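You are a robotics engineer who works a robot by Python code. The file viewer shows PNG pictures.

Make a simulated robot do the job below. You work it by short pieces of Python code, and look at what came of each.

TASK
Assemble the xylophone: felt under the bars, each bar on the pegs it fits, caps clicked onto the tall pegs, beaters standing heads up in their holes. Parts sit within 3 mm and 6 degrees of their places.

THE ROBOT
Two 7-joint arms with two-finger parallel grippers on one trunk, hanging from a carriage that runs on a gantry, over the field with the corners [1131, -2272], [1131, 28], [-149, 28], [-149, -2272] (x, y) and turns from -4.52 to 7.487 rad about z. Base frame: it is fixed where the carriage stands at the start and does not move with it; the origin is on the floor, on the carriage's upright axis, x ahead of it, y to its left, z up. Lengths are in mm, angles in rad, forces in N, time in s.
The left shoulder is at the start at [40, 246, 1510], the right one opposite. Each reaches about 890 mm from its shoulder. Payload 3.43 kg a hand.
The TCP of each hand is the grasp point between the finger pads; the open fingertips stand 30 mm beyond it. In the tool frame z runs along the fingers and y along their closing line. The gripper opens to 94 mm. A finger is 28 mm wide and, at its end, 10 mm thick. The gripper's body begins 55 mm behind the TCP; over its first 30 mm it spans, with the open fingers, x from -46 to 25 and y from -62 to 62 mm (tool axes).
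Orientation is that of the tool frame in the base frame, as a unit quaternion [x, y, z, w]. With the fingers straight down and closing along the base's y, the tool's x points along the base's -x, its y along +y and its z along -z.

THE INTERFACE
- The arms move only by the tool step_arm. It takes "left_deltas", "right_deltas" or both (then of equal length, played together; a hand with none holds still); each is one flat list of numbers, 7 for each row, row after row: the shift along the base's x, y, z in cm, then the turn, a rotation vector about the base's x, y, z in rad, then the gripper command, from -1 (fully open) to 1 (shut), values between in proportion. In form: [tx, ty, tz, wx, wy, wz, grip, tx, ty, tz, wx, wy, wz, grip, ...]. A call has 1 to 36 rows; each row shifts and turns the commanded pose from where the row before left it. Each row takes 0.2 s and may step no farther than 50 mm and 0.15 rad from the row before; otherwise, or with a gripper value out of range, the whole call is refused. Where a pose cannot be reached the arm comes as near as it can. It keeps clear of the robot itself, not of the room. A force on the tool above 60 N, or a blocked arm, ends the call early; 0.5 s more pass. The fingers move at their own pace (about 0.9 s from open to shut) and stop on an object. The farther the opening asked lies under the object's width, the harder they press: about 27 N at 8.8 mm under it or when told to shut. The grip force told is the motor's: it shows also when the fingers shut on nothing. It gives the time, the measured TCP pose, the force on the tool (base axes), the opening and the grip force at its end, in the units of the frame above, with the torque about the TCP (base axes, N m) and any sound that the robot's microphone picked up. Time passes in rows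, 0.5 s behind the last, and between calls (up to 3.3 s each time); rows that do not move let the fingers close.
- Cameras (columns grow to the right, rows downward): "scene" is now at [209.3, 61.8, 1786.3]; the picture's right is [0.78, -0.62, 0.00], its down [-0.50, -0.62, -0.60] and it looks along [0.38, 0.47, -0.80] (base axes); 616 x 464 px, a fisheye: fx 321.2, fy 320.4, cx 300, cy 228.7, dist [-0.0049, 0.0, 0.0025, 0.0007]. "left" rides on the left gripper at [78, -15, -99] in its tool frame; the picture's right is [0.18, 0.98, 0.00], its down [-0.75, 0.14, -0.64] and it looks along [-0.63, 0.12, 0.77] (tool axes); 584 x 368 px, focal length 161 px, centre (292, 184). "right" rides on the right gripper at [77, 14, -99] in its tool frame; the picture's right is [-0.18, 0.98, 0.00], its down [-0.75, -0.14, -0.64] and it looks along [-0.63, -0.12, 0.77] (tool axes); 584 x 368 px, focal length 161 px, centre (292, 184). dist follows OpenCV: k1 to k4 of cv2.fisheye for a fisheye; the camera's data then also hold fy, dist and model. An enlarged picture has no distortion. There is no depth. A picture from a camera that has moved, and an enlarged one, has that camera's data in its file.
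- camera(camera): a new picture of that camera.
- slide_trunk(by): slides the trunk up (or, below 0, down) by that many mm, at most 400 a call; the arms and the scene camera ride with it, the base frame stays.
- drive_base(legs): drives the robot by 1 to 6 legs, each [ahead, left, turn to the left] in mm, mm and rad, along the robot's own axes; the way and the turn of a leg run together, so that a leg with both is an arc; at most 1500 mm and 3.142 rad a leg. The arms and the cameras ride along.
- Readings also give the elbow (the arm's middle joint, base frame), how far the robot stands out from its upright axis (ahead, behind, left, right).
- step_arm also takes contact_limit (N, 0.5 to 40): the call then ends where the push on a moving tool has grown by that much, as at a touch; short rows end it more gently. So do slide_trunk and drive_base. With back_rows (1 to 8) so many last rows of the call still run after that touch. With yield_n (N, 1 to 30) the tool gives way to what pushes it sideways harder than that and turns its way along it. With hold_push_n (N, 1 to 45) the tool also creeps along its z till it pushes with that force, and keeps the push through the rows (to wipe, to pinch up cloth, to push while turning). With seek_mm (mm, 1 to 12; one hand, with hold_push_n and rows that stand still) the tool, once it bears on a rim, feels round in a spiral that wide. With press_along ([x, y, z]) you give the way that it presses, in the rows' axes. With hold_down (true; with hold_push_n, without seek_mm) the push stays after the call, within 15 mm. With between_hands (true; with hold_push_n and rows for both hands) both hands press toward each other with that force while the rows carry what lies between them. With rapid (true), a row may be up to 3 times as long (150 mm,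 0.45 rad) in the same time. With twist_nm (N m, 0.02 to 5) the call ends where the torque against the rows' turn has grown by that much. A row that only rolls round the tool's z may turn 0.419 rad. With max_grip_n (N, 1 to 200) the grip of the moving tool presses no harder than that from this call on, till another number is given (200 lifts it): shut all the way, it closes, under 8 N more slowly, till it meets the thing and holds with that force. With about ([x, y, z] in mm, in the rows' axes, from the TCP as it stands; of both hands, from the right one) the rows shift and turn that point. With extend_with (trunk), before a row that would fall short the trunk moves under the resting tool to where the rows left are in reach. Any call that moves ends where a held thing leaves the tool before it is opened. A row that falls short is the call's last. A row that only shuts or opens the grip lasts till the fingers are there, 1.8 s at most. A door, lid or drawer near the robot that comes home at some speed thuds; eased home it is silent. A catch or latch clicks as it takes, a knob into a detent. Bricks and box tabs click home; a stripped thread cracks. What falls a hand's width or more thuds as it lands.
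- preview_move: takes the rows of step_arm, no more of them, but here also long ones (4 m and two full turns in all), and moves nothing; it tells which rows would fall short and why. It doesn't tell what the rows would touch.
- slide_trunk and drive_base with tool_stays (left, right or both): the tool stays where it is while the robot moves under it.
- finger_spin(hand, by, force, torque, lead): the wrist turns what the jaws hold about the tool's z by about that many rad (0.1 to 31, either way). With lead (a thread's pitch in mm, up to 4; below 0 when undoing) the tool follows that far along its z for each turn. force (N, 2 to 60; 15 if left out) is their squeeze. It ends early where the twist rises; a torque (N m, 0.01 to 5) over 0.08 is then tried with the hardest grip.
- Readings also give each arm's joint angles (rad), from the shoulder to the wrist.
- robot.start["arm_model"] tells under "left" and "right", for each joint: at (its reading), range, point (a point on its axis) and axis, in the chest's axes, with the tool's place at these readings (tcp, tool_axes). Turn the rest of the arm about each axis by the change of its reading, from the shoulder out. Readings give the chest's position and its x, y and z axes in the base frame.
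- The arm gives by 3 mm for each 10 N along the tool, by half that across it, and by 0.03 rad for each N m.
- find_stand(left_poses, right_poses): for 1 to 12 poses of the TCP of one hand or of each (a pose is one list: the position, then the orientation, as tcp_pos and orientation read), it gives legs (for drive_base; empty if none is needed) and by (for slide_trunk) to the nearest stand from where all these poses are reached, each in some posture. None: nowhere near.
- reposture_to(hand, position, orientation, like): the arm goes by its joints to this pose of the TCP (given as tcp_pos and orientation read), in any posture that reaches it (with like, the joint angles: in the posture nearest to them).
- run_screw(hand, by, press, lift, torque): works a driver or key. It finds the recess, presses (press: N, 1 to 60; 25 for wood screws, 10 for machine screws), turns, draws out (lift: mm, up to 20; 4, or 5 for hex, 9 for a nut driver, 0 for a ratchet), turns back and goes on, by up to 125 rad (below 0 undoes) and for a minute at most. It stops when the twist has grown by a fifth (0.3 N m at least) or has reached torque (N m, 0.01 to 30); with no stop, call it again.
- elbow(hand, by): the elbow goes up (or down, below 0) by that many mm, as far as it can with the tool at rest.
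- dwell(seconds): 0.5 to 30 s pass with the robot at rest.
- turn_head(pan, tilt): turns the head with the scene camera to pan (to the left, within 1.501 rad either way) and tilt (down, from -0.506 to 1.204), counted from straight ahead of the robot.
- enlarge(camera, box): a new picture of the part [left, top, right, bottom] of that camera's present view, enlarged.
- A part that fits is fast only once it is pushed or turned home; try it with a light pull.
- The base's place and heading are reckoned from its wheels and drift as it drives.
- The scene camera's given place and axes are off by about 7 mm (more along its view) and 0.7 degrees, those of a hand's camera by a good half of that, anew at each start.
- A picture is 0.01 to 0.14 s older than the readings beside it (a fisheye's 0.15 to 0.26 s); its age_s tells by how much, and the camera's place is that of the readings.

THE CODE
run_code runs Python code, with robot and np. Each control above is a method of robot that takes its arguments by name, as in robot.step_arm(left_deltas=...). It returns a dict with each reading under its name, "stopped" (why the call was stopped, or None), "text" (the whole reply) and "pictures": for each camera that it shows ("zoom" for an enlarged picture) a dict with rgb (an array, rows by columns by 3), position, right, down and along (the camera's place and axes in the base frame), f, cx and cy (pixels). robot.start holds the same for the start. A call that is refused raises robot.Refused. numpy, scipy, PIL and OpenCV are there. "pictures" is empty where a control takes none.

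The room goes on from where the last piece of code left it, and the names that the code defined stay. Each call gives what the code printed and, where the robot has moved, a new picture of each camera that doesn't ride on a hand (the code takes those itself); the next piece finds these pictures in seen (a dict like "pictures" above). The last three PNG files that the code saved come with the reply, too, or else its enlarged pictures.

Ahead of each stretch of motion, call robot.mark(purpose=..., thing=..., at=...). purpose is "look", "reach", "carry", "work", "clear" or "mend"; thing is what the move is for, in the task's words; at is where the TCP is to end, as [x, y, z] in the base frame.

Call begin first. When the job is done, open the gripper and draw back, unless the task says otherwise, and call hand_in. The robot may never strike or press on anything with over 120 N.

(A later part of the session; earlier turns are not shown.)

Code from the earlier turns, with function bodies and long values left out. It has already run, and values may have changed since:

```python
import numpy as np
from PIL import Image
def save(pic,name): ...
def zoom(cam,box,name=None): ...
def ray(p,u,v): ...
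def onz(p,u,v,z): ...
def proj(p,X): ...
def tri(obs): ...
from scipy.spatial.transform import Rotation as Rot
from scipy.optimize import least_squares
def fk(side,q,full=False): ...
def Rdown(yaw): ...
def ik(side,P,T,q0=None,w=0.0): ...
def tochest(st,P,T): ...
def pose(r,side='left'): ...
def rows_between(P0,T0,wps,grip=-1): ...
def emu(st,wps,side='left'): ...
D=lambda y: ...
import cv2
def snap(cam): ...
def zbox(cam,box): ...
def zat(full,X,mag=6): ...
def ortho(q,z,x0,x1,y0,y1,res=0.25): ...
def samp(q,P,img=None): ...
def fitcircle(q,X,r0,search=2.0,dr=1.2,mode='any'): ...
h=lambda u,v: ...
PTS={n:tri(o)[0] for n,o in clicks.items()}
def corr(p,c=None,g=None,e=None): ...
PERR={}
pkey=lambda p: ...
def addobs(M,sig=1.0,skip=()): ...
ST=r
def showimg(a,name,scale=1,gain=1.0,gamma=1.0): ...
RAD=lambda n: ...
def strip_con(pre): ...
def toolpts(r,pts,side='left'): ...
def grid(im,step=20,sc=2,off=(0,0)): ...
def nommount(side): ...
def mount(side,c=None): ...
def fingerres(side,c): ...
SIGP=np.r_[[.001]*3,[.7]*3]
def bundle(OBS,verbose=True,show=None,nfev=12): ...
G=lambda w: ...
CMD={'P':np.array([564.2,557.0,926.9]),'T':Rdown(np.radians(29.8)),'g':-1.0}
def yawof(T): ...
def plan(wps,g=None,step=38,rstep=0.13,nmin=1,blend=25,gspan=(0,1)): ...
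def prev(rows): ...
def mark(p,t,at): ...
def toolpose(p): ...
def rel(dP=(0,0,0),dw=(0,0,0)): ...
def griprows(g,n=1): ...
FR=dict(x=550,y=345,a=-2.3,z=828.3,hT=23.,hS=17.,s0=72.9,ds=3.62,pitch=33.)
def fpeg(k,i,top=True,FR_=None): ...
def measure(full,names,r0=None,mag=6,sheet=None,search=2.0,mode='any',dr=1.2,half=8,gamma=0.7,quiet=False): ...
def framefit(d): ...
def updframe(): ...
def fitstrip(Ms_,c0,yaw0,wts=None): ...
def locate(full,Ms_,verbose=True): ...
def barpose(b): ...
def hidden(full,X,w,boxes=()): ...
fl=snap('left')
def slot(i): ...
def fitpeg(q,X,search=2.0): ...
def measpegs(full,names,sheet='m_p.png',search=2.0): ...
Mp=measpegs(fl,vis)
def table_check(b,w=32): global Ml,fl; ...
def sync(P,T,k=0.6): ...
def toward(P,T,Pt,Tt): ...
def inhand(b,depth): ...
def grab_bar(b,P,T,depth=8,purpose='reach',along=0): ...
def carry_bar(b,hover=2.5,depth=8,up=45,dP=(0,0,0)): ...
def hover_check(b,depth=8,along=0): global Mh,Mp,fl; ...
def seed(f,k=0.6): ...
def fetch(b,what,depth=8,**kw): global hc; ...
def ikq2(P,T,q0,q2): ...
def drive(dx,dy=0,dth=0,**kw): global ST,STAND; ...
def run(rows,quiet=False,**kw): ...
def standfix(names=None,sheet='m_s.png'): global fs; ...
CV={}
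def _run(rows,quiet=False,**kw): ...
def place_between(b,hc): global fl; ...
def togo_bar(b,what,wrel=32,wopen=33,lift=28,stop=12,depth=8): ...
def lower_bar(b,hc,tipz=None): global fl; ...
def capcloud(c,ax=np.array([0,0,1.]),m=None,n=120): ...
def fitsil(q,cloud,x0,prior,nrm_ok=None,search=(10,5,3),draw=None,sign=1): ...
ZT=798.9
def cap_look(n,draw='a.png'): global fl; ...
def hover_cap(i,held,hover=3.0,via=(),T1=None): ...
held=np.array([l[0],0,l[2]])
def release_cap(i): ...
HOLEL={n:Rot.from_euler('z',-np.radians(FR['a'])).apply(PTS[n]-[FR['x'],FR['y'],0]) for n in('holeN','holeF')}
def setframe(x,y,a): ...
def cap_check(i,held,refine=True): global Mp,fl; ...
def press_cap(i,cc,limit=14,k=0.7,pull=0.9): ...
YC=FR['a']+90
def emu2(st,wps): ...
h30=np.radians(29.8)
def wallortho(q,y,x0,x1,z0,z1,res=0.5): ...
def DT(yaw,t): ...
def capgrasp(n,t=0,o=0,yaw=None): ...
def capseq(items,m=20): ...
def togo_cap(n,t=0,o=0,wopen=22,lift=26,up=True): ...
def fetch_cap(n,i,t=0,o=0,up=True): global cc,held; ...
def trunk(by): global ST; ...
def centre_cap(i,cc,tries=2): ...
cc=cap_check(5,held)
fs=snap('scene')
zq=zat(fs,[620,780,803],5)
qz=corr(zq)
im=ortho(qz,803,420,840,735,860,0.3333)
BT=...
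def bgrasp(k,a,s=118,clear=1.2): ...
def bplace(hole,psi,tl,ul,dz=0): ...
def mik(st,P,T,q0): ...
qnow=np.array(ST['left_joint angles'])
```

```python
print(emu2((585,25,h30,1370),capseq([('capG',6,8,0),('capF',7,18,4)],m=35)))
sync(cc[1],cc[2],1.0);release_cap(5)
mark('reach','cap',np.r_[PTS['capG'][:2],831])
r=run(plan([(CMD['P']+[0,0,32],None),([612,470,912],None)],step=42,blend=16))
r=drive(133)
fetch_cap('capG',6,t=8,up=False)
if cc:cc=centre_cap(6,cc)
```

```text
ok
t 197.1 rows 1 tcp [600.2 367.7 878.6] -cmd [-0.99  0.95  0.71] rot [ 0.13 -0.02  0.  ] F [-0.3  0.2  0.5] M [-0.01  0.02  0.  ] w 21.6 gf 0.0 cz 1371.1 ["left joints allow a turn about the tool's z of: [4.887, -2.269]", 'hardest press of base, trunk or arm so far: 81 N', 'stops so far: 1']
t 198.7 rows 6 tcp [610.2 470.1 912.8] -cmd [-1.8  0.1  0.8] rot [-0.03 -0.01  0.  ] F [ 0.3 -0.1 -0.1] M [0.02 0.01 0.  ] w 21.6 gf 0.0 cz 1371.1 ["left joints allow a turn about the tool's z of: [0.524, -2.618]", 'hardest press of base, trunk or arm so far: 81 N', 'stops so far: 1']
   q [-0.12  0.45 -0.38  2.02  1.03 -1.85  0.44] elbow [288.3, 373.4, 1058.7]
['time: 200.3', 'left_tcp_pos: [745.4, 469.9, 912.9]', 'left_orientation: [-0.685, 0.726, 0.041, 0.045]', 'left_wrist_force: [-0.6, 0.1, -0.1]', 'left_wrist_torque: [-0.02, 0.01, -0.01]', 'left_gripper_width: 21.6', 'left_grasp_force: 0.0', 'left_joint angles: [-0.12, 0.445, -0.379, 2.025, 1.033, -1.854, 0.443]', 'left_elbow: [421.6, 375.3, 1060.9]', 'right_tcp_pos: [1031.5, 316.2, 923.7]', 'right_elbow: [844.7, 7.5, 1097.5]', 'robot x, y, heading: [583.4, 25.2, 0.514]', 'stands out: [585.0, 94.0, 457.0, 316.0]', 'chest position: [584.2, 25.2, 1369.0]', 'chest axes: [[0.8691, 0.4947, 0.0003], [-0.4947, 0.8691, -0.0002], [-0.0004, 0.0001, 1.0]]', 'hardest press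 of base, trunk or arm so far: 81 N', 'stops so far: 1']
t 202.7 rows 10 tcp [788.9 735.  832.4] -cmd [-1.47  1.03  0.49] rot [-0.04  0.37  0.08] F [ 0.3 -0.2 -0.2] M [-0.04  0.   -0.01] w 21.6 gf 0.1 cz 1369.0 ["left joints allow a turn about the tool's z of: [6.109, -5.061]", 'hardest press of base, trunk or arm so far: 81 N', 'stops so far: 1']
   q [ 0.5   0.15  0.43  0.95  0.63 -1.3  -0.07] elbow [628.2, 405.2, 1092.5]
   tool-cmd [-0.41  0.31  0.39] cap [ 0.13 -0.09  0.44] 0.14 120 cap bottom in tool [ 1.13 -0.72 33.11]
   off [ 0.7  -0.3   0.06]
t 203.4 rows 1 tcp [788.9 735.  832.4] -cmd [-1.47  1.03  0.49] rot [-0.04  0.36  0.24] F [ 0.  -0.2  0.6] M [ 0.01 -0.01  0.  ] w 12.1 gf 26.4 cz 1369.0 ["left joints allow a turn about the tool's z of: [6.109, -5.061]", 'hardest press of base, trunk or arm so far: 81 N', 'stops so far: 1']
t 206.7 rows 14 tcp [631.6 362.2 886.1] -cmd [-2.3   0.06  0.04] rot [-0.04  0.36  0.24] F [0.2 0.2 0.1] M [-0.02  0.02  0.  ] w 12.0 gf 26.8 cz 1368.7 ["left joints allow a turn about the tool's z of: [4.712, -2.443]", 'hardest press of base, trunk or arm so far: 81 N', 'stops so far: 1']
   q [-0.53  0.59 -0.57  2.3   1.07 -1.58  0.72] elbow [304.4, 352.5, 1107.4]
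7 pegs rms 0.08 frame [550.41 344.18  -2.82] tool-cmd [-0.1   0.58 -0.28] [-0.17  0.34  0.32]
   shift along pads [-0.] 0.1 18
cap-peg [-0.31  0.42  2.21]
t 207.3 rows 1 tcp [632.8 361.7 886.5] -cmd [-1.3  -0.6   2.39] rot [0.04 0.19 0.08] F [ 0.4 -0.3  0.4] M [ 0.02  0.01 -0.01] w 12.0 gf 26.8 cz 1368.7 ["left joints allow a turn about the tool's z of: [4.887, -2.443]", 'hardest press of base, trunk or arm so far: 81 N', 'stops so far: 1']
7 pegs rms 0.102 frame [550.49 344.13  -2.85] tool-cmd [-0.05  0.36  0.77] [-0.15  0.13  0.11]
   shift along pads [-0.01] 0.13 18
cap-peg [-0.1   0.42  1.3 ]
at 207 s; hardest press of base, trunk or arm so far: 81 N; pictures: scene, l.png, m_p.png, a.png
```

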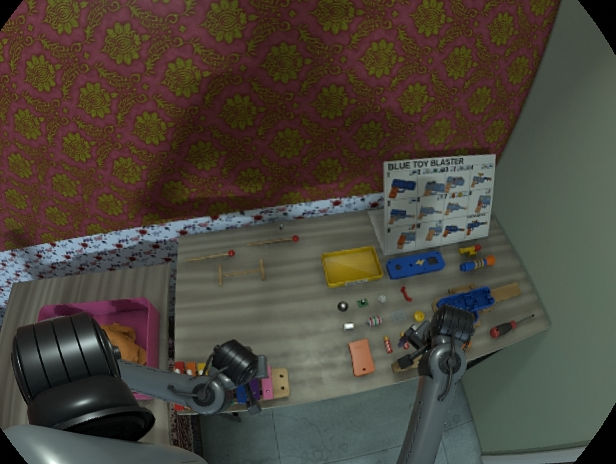

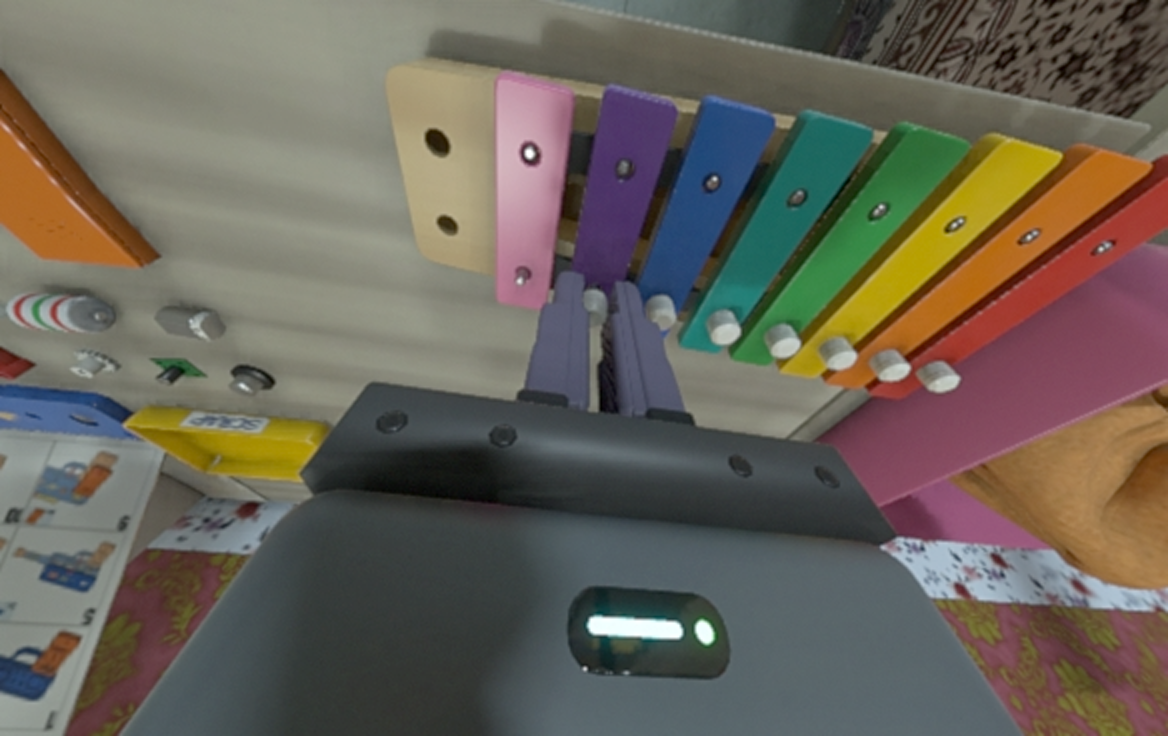

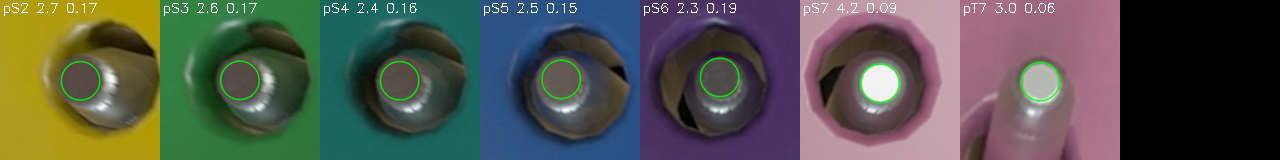

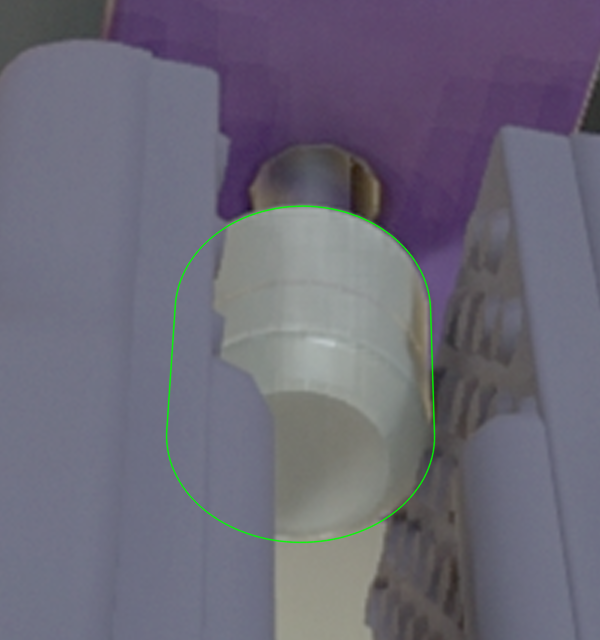

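```python
Mf=measure(fl,['holeN','holeF'],sheet=None)
for n in Mf:HOLEL[n]=Rot.from_euler('z',-np.radians(FR['a'])).apply(Mf[n][2]-[FR['x'],FR['y'],0])
print(HOLEL);CV['holes_b']=zat(fl,(PTS['holeN']+PTS['holeF'])/2,4);showimg(CV['holes_b']['rgb'],'b.png',2,gamma=0.6)
ok=press_cap(6,cc,k=0.8,pull=0.8);cc=cap_check(6,held);showimg(CV['holes_b']['rgb'],'b.png',2,gamma=0.6)
```

```text
holeN     [-0.18 -0.16  0.  ] r 4.71 rms 0.08
holeF     [-0.27 -0.14  0.  ] r 4.69 rms 0.09
{'holeN': array([151.81, -16.24, 828.7 ]), 'holeF': array([151.78,  15.59, 828.67])}
STOPPED: stopped in row 10 (left hand): the force on the tool changed by as much as was asked; the commanded pose now lies on the row's line, as far along as the tool got
t 209.7 rows 10 tcp [631.9 361.7 879.1] -cmd [0. 0. 0.] rot [0. 0. 0.] F [ 0.6  0.7 -0.1] M [ 0.01  0.01 -0.04] w 12.0 gf 27.5 cz 1368.6 ["left joints allow a turn about the tool's z of: [4.887, -2.443]", 'heard: snap', 'hardest press of base, trunk or arm so far: 81 N', 'stops so far: 1', "stopped in row 10 (left hand): the force on the tool changed by as much as was asked; the commanded pose now lies on the row's line, as far along as the tool got"]
   q [-0.54  0.55 -0.55  2.28  1.08 -1.55  0.67] elbow [305.8, 338.1, 1100.7]
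depth -8.2
t 210.6 rows 4 tcp [631.9 361.5 879.2] -cmd [-2.24 -0.82  3.02] rot [ 0.19  0.07 -0.19] F [ 0.3  0.9 -3.3] M [-0.03  0.   -0.09] w 12.0 gf 26.8 cz 1368.6 ["left joints allow a turn about the tool's z of: [4.887, -2.443]", 'hardest press of base, trunk or arm so far: 81 N', 'stops so far: 1']
pull [-0.02, 0.23, -3.4]
7 pegs rms 0.079 frame [550.5  344.17  -2.95] tool-cmd [-0.05 -0.35  1.32] [ 0.03  0.02 -0.17]
   shift along pads [-0.01] 0.2 19
cap-peg [-0.12 -0.14 -6.07]
at 211 s; hardest press of base, trunk or arm so far: 81 N; pictures: scene, m_p.png, a.png, b.png
```

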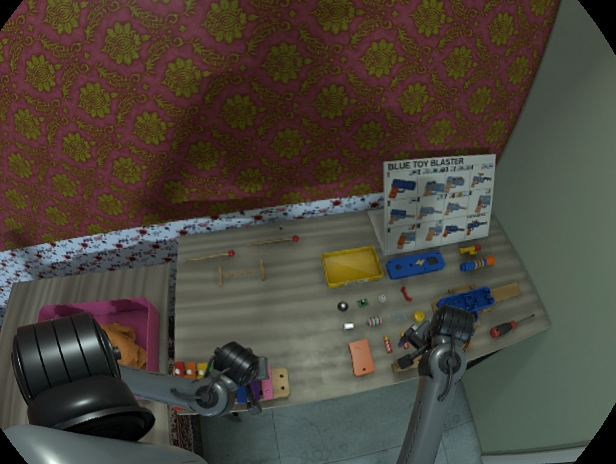

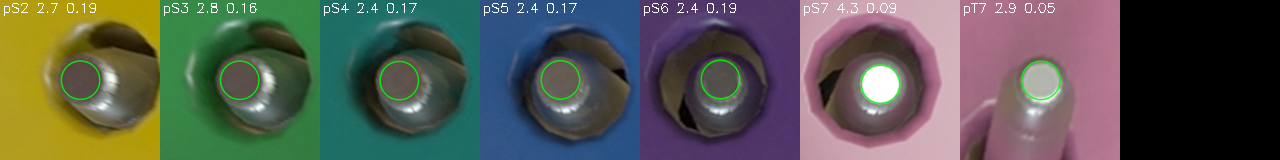

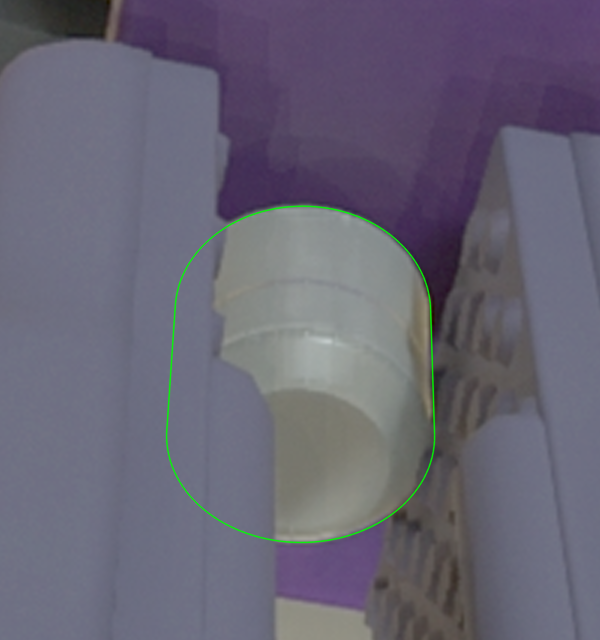

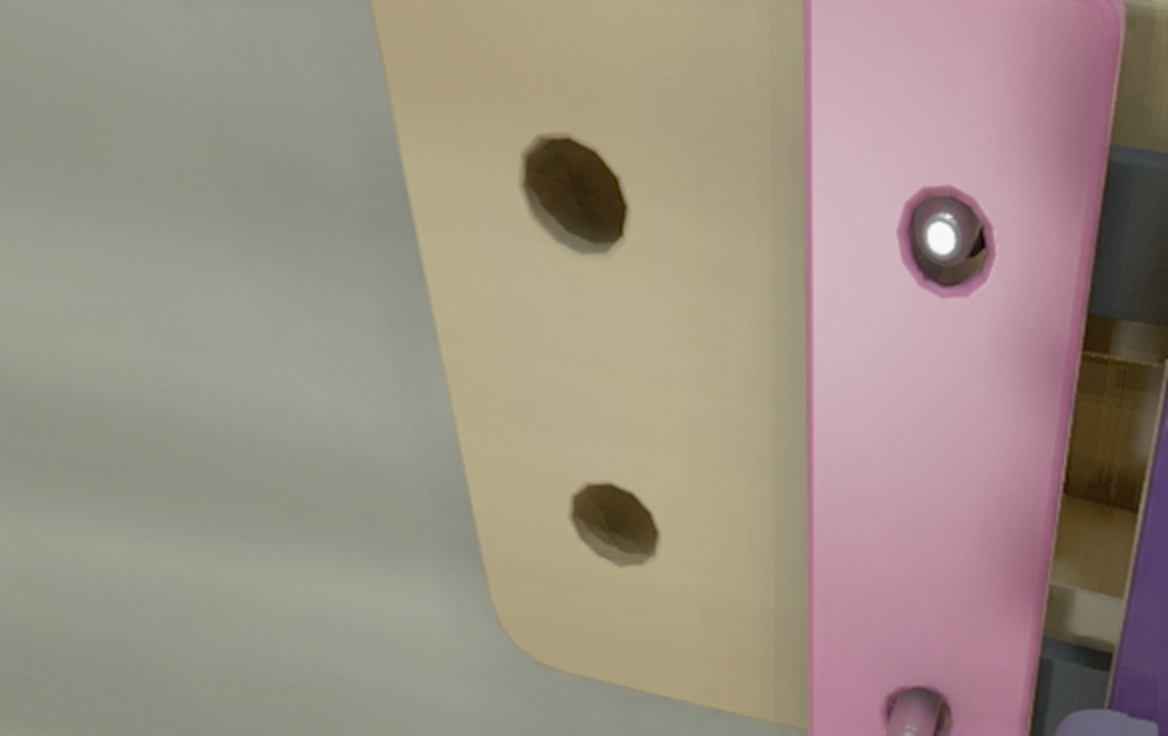

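```python
sync(cc[1],cc[2],1.0);release_cap(6)
tgt,Tg=capgrasp('capF',18,4);pre=tgt+[0,-7,16]
rows=plan([(np.r_[CMD['P'][:2],905],None),(tgt+[-10,-45,55],Tg),(pre,None)],step=42,blend=16)
mark('reach','cap',tgt);r=run(rows)
l,P,T,e=cap_look('capF',draw='b.png');showimg(fl['rgb'],'l.png',2,gamma=0.7)
print('cap',P+T@l,'body edge y',(P+T@[-46,0,-55])[1],ST['stands out'])
```

```text
t 211.4 rows 1 tcp [632.  361.4 879.4] -cmd [-2.09 -0.56  2.6 ] rot [ 0.16  0.05 -0.02] F [0.4 0.  0.7] M [-0.02  0.02 -0.03] w 21.9 gf 0.0 cz 1368.7 ["left joints allow a turn about the tool's z of: [4.887, -2.443]", 'hardest press of base, trunk or arm so far: 81 N', 'stops so far: 1']
t 214.9 rows 15 tcp [765.5 831.4 850.4] -cmd [-1.03 -0.61  1.34] rot [ 0.06 -0.3  -0.27] F [0.3 0.6 0.7] M [ 0.02 -0.02 -0.01] w 21.9 gf 0.0 cz 1368.7 ["left joints allow a turn about the tool's z of: [5.934, -5.061]", 'hardest press of base, trunk or arm so far: 81 N', 'stops so far: 1']
   q [ 0.63  0.27  0.54  0.72  0.48 -1.05 -0.07] elbow [626.6, 459.0, 1123.1]
   tool-cmd [0.18 0.22 0.42] cap [ 0.43 -0.88 -0.96] 0.13 120 cap bottom in tool [ 6.01  0.38 52.24]
cap [767.21 842.66 797.94] body edge y 858.9260762825104 [599.0, 94.0, 644.0, 316.0]
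at 215 s; hardest press of base, trunk or arm so far: 81 N; pictures: scene, b.png, l.png
```

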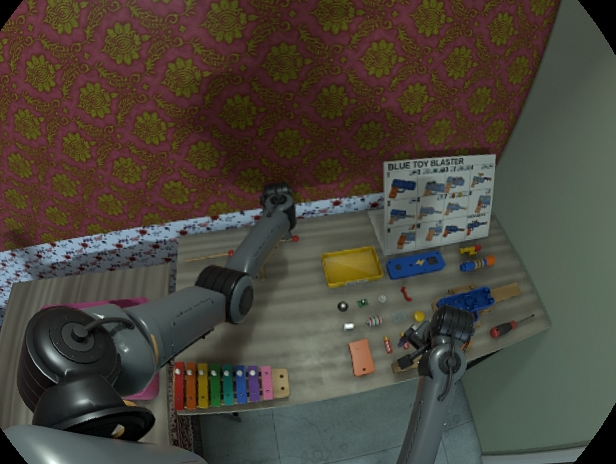

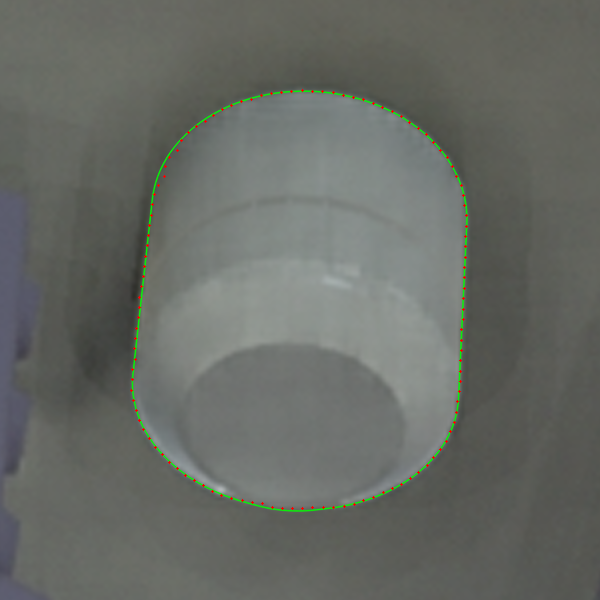

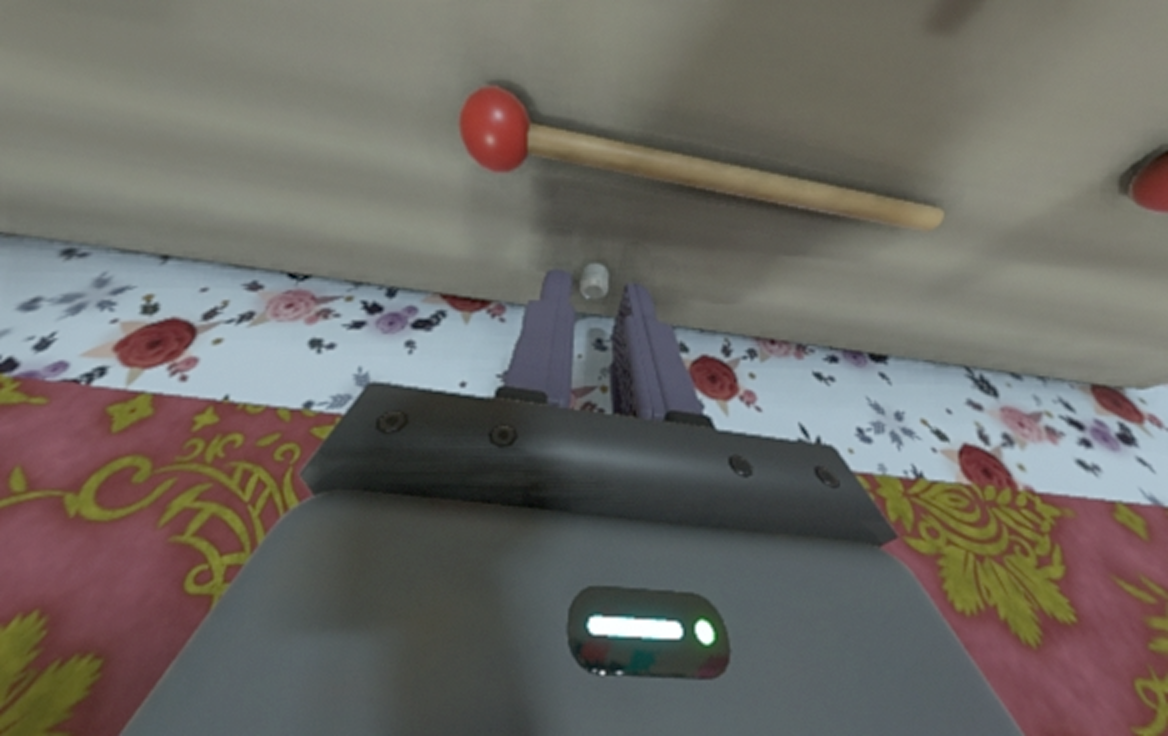

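```python
CV['b1_head']=zat(fl,BT[1]['head'],4);CV['b1_tail']=zat(fl,BT[1]['tail']+[15,0,0],5);CV['b1_mid']=zat(fl,BT[1]['tail']+[100,0,4],3)
l0=Tg.T@(np.r_[PTS['capF'][:2],ZT]-tgt);d=T@(l-l0);print(d)
d[2]+=0.4
w=rel(d,(0,0.15,0.1));mark('reach','cap',w[0]);r=run(plan([w],step=7),contact_limit=3)
if r['stopped']:r=run([[0,0,0.05,0,0,0,CMD['g']]])
l,P,T,e=cap_look('capF',draw='b.png');print('off',T@(l-l0),'corner over table',(P+T@[13.7,0,30.2])[2]-(P+T@l)[2])
```

```text
[  0.05   5.9  -17.39]
t 216.5 rows 4 tcp [763.7 837.7 833.8] -cmd [-2.89 -0.21  1.73] rot [ 0.06 -0.45 -0.37] F [ 0.  -0.3 -0.2] M [ 0.    0.01 -0.01] w 21.9 gf 0.0 cz 1368.7 ["left joints allow a turn about the tool's z of: [4.712, -3.665]", 'hardest press of base, trunk or arm so far: 81 N', 'stops so far: 1']
   q [ 0.68  0.3   0.55  0.58  0.42 -0.96 -0.02] elbow [630.1, 468.6, 1137.3]
   tool-cmd [-0.78  0.13  0.3 ] cap [ 0.53 -0.57 -0.33] 0.17 120 cap bottom in tool [ 5.72 -1.05 33.69]
off [1.07 0.37 0.35] corner over table 0.8420780784127828
at 216 s; hardest press of base, trunk or arm so far: 81 N; pictures: scene, b.png
```

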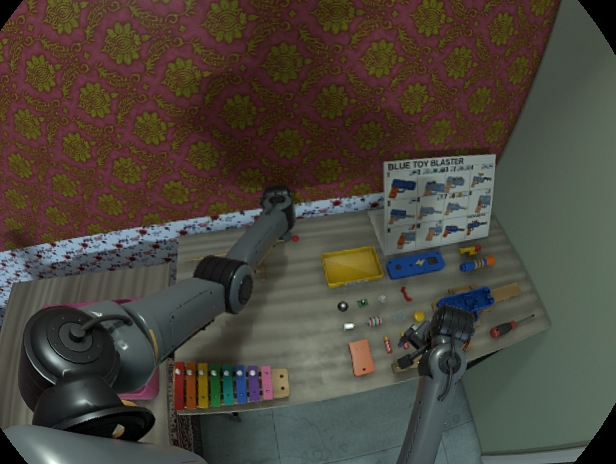

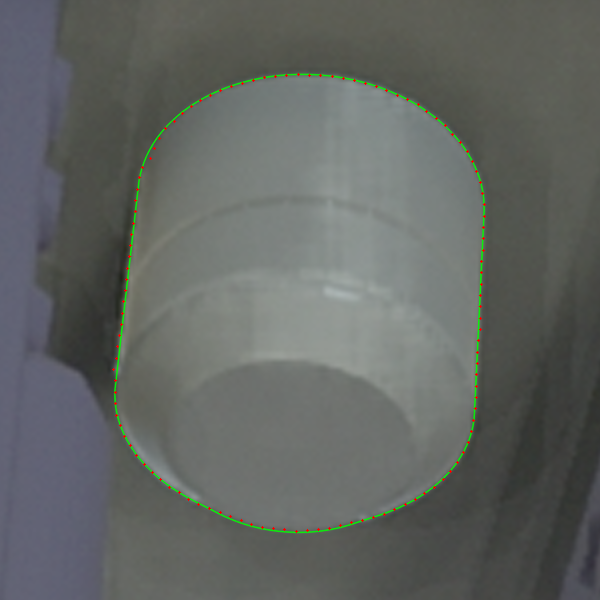

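```python
def frame_view(vis,holes=True):
    global Mp
    seed(fl);Mp=measpegs(fl,vis,search=3.2,sheet=None);Mp={n:v for n,v in Mp.items() if v[4]<0.25}
    Mo=measure(fl,holes if isinstance(holes,list) else ['holeN','holeF'],quiet=True,search=3.2);Mo={n:v for n,v in Mo.items() if v[4]<0.14 and abs(v[3]-4.7)<0.15}
    locate(fl,[Mp,Mo],verbose=False)
    Mp=measpegs(fl,vis,search=1.2);Mp={n:v for n,v in Mp.items() if v[4]<0.27}
    ob=[(n,v[0],v[1]) for n,v in {**Mp,**Mo}.items()];f0=np.array([FR['x'],FR['y'],FR['a']]);seed(fl);e0=PERR[pkey(fl)].copy()
    def f(x):
        fr={**FR,'x':x[6],'y':x[7],'a':x[8]};out=[]
        for n,z,uv in ob:
            q=corr(z,e=x[:6]);X=fpeg(n[1],int(n[2]),FR_=fr) if n[0]=='p' else Rot.from_euler('z',np.radians(x[8])).apply(HOLEL[n])+[x[6],x[7],0]
            out+=list((proj(q,X)[0]-uv)*np.linalg.norm(X-q['position'])/q['f']/0.12)
        return np.r_[out,(x[:6]-e0)/SIGP,(x[6:]-f0)/[.6,.6,.2]]
    r=least_squares(f,np.r_[e0,f0],loss='soft_l1',f_scale=1.5,x_scale=np.r_[SIGP,1,1,.3]);PERR[pkey(fl)]=r.x[:6];setframe(*r.x[6:])
    P,T=toolpose(fl);print(len(Mp),'pegs',len(Mo),'holes rms',round(float(np.sqrt(np.mean(r.fun[:-9]**2)))*.12,3),'frame',r.x[6:],'tool-cmd',P-CMD['P'],np.degrees(Rot.from_matrix(T@CMD['T'].T).as_rotvec()))
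    return P,T
def cap_check(i,held):
    global fl
    fl=snap('left');showimg(fl['rgb'],'l.png',2,gamma=0.7)
    P,T=frame_view([f'pS{j}' for j in range(2,8) if not hidden(fl,fpeg('S',j),12)],[n for n in('holeN','holeF') if not hidden(fl,PTS[n],12)])
    c=P+T@held;z=zat(fl,c+[0,0,4]);q=corr(z)
    x,e,k=fitsil(q,lambda x:capcloud(c+T@[x[0],0,0]),np.zeros(1),np.array([1.5]),nrm_ok=lambda p,N:(N[:,1]<-0.7)&(N[:,0]>-0.3),search=(6,3),sign=0)
    print('   shift along pads',x,round(e,2),k)
    if e<0.4 and k>8:c=c+T@[x[0],0,0]
    print('cap-peg',c-fpeg('T',i))
    a=np.clip(255*(z['rgb']/255.)**0.55,0,255).astype(np.uint8);a=cv2.resize(a,None,fx=3,fy=3,interpolation=cv2.INTER_CUBIC)
    from scipy.spatial import ConvexHull
    uv=proj(q,capcloud(c));hv=uv[ConvexHull(uv).vertices];cv2.polylines(a,[np.int32(((hv+.5)*3-.5)*16)],True,(0,255,0),1,cv2.LINE_AA,4)
    u,v=np.int32(uv.mean(0)*3);Image.fromarray(a[max(0,v-380):v+260,max(0,u-300):u+300]).save('a.png')
    return c,P,T
r=run(griprows(1),quiet=True);held=np.array([l[0],0,l[2]]);cc=None
if 10<r['left_gripper_width']<14:
    T1=DT(YC,18);tgt=fpeg('T',7)+[0,0,2.5]-T1@held;P0=CMD['P'];u=(P0-tgt)[:2];u/=np.linalg.norm(u)
    mark('carry','cap',tgt)
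    r=run(plan([(P0+[0,-7,38],None),(np.r_[tgt[:2]+u*70,tgt[2]+17],T1),(np.r_[tgt[:2]+u*8,tgt[2]+15],None),(tgt,None)],step=40,blend=16))
    if not r['stopped']:cc=cap_check(7,held);cc=centre_cap(7,cc)
```

```text
t 217.2 rows 1 tcp [763.7 837.8 833.8] -cmd [-2.89 -0.11  1.73] rot [ 0.15 -0.37 -0.36] F [0.1 0.6 0.1] M [0. 0. 0.] w 12.1 gf 27.3 cz 1368.7 ["left joints allow a turn about the tool's z of: [4.712, -3.665]", 'hardest press of base, trunk or arm so far: 81 N', 'stops so far: 1']
t 220.8 rows 16 tcp [664.1 356.1 889.8] -cmd [-2.7  -0.91  2.87] rot [ 0.06 -0.3  -0.27] F [ 0.8 -0.3  0.4] M [0.02 0.01 0.  ] w 12.1 gf 27.2 cz 1369.2 ["left joints allow a turn about the tool's z of: [5.236, -1.745]", 'hardest press of base, trunk or arm so far: 81 N', 'stops so far: 1']
   q [-0.03  0.91 -1.18  2.28  0.81 -1.62  1.48] elbow [379.0, 475.6, 1139.3]
6 pegs 2 holes rms 0.086 frame [550.43 344.34  -2.98] tool-cmd [-0.15 -0.63  1.42] [ 0.04 -0.24 -0.14]
   shift along pads [-0.13] 0.15 20
cap-peg [ 0.06 -0.61  3.97]
t 221.5 rows 1 tcp [664.5 357.9 885.3] -cmd [-2.09  0.91  1.23] rot [ 0.14 -0.11 -0.11] F [-0.6  0.8  0.4] M [-0.01 -0.01  0.02] w 12.1 gf 26.7 cz 1369.2 ["left joints allow a turn about the tool's z of: [5.411, -1.745]", 'hardest press of base, trunk or arm so far: 81 N', 'stops so far: 1']
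6 pegs 2 holes rms 0.106 frame [550.38 344.17  -3.  ] tool-cmd [0.   0.31 0.6 ] [ 0.02 -0.08 -0.12]
   shift along pads [-0.13] 0.07 20
cap-peg [0.03 0.53 0.29]
at 222 s; hardest press of base, trunk or arm so far: 81 N; pictures: scene, l.png, m_p.png, a.png
```

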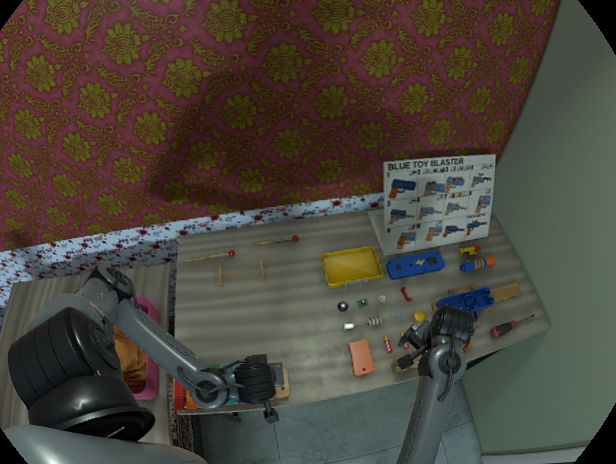

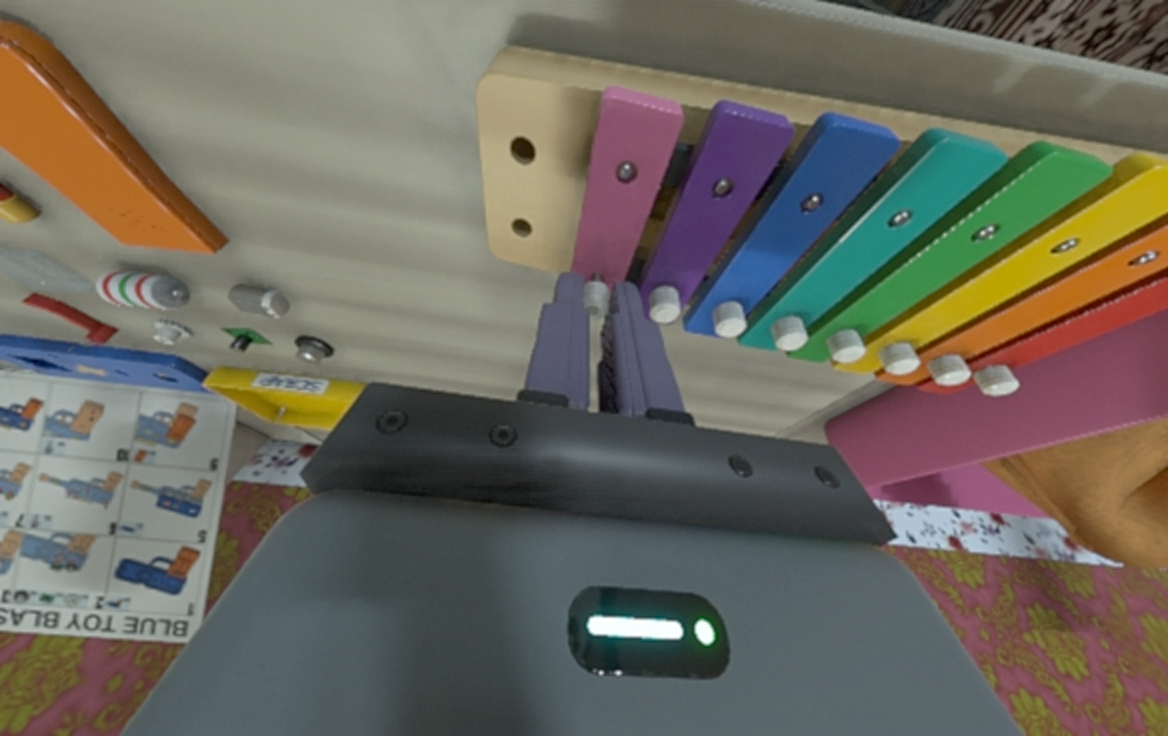

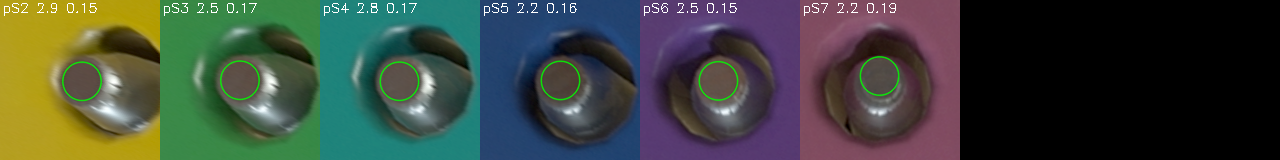

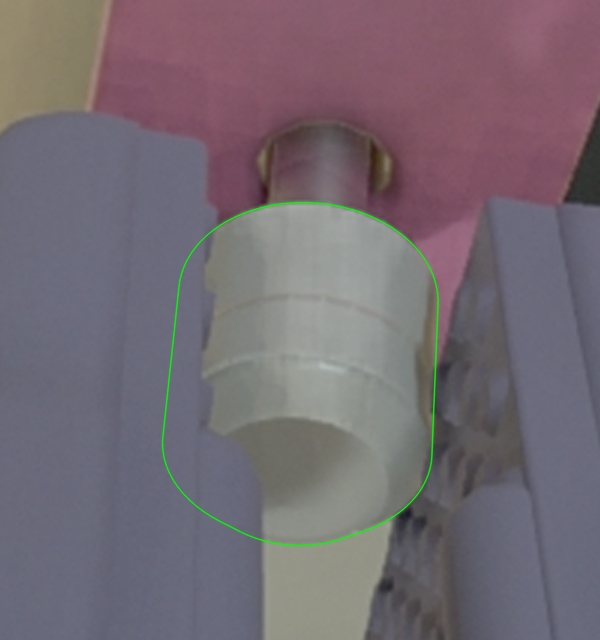

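```python
ok=press_cap(7,cc,k=0.6,pull=0.8); print(ok); cc=cap_check(7,held); print(cc[0])
```

```text
STOPPED: stopped in row 9 (left hand): the force on the tool changed by as much as was asked; the commanded pose now lies on the row's line, as far along as the tool got
t 223.9 rows 9 tcp [664.6 355.5 878.4] -cmd [0. 0. 0.] rot [0. 0. 0.] F [ 0.2 -0.1  0.9] M [-0.04  0.02  0.04] w 12.1 gf 26.7 cz 1369.0 ["left joints allow a turn about the tool's z of: [5.411, -1.745]", 'heard: snap', 'hardest press of base, trunk or arm so far: 81 N', 'stops so far: 1', "stopped in row 9 (left hand): the force on the tool changed by as much as was asked; the commanded pose now lies on the row's line, as far along as the tool got"]
   q [-0.05  0.89 -1.16  2.25  0.83 -1.6   1.45] elbow [378.0, 471.4, 1134.0]
depth -7.7
t 224.9 rows 4 tcp [664.5 355.4 878.5] -cmd [-2.07 -1.58  1.03] rot [ 0.03 -0.1  -0.08] F [-0.4  1.1 -3.4] M [-0.02  0.01  0.01] w 12.1 gf 26.7 cz 1369.1 ["left joints allow a turn about the tool's z of: [5.411, -1.745]", 'hardest press of base, trunk or arm so far: 81 N', 'stops so far: 1']
pull [0.03, -0.08, -2.73]
True
6 pegs 2 holes rms 0.052 frame [550.46 344.32  -3.01] tool-cmd [ 0.04 -0.14  0.66] [ 0.07  0.03 -0.01]
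   shift along pads [-0.15] 0.07 20
cap-peg [-0.05 -0.   -6.24]
[667.   362.   844.38]
at 225 s; hardest press of base, trunk or arm so far: 81 N; pictures: scene, l.png, m_p.png, a.png
```

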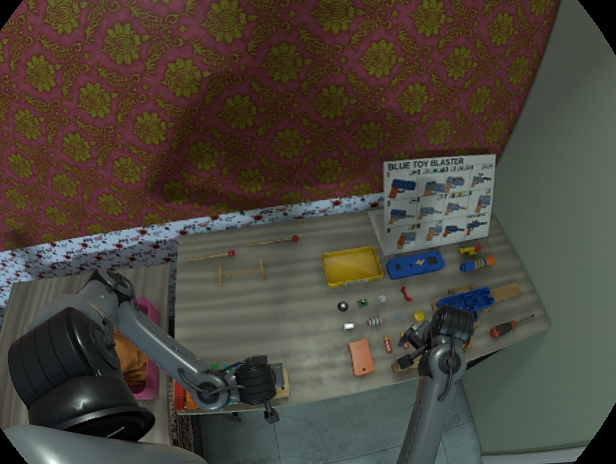

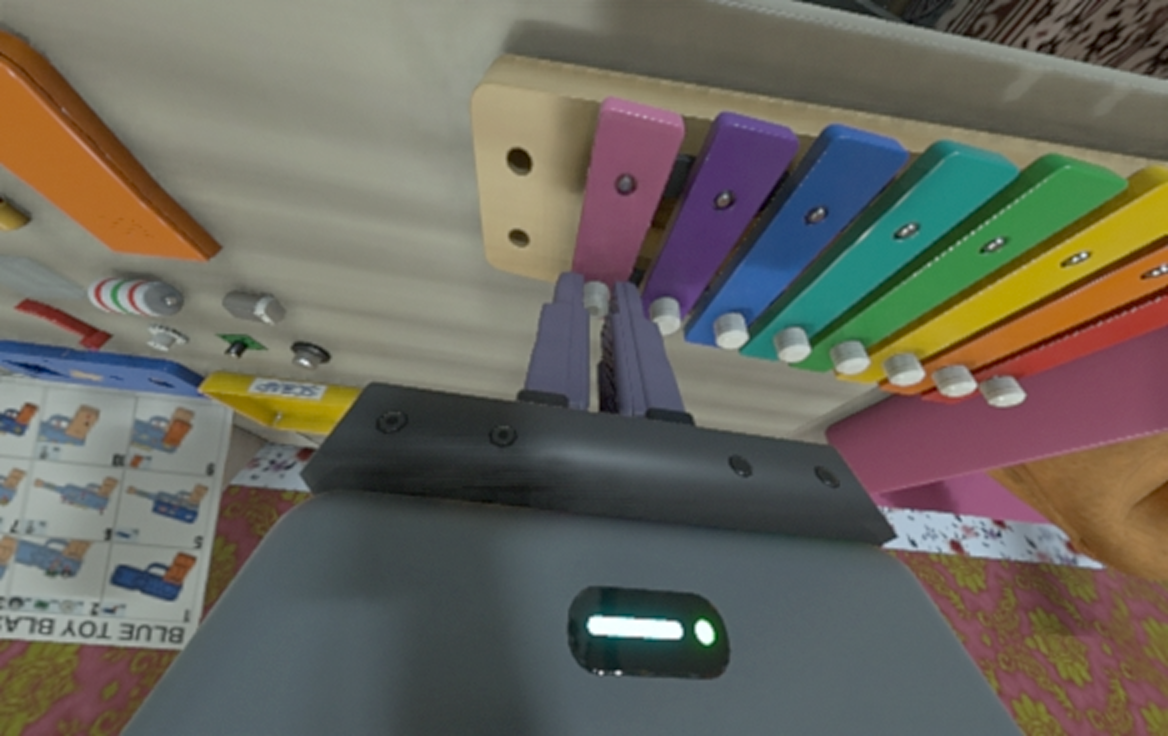

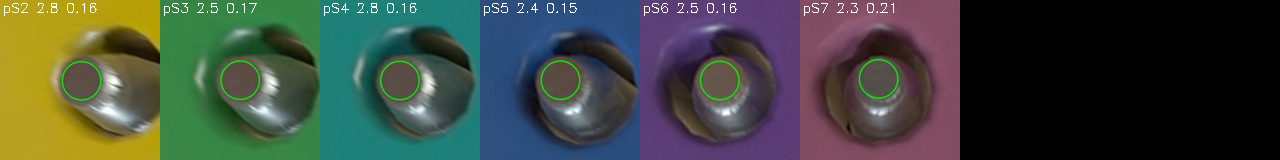

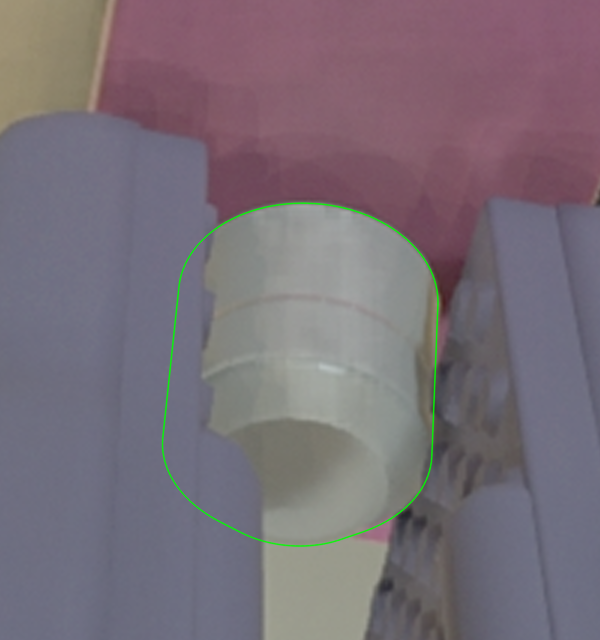

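```python
fr=snap('right');showimg(fr['rgb'],'r.png',2)
print([ (j['range']) for j in robot.start['arm_model']['left']['joints']] if 'joints' in robot.start['arm_model']['left'] else robot.start['arm_model']['left'])
print(ST['text'])
```

```text
{'at': [-0.05969, -0.03508, 0.43686, 1.85598, -0.03037, -1.78704, -0.40858], 'range': [[-1.15192, 2.96706], [-0.40143, 2.56563], [-2.56563, 2.56563], [0.03491, 2.51327], [-1.46608, 1.46608], [-2.00713, 2.00713], [-3.00197, 3.00197]], 'point': [[40.0, 173.2, 0.0], [40.0, 246.2, 0.0], [33.9, 242.6, -101.4], [48.1, 247.5, -340.1], [304.4, 367.8, -309.9], [374.4, 398.2, -293.2], [374.4, 398.2, -348.2]], 'axis': [[0.0, -1.0, 0.0], [0.9982, 0.0, -0.0597], [0.0596, 0.0351, 0.9976], [0.4243, -0.9055, 0.0065], [-0.197, -0.0853, 0.9767], [0.3973, -0.9177, 0.0], [0.0, 0.0, 1.0]], 'slides': [False, False, False, False, False, False, False], 'tcp': [374.4, 398.2, -483.2], 'tool_axes': [[-1.0, 0.0, 0.0], [0.0, 1.0, 0.0], [0.0, 0.0, -1.0]]}
time: 224.9
left_tcp_pos: [664.5, 355.4, 878.5]
left_orientation: [-0.678, 0.718, 0.106, 0.116]
left_wrist_force: [-0.4, 1.1, -3.4]
left_mean force: [0.03, -0.08, -2.73]
left_wrist_torque: [-0.02, 0.01, 0.01]
left_gripper_width: 12.1
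left_grasp_force: 26.7
left_joint angles: [-0.052, 0.892, -1.164, 2.246, 0.827, -1.599, 1.45]
left_elbow: [378.0, 471.4, 1134.0]
right_tcp_pos: [1031.5, 316.3, 923.7]
right_orientation: [-0.257, 0.966, 0.0, 0.0]
right_wrist_force: [0.4, 0.5, 0.3]
right_mean force: [0.05, -0.06, 0.46]
right_wrist_torque: [0.02, -0.03, -0.01]
right_gripper_width: 94.0
right_grasp_force: 0.1
right_joint angles: [0.49, -0.258, -0.454, 1.15, 0.024, -1.7, 0.494]
right_elbow: [844.6, 5.7, 1096.7]
left joints allow a turn about the tool's z of: [5.411, -1.745]
trunk travel left (down, up): [-524.0, 257.0]
robot x, y, heading: [583.9, 25.2, 0.514]
stands out: [585.0, 94.0, 568.0, 316.0]
chest position: [584.4, 25.1, 1369.1]
chest axes: [[0.869, 0.4948, 0.0], [-0.4948, 0.869, -0.0001], [0.0, 0.0001, 1.0]]
head pan, tilt: [0.897, 0.925]
hardest press of base, trunk or arm so far: 81 N
stops so far: 1
at 225 s; hardest press of base, trunk or arm so far: 81 N; pictures: r.png
```

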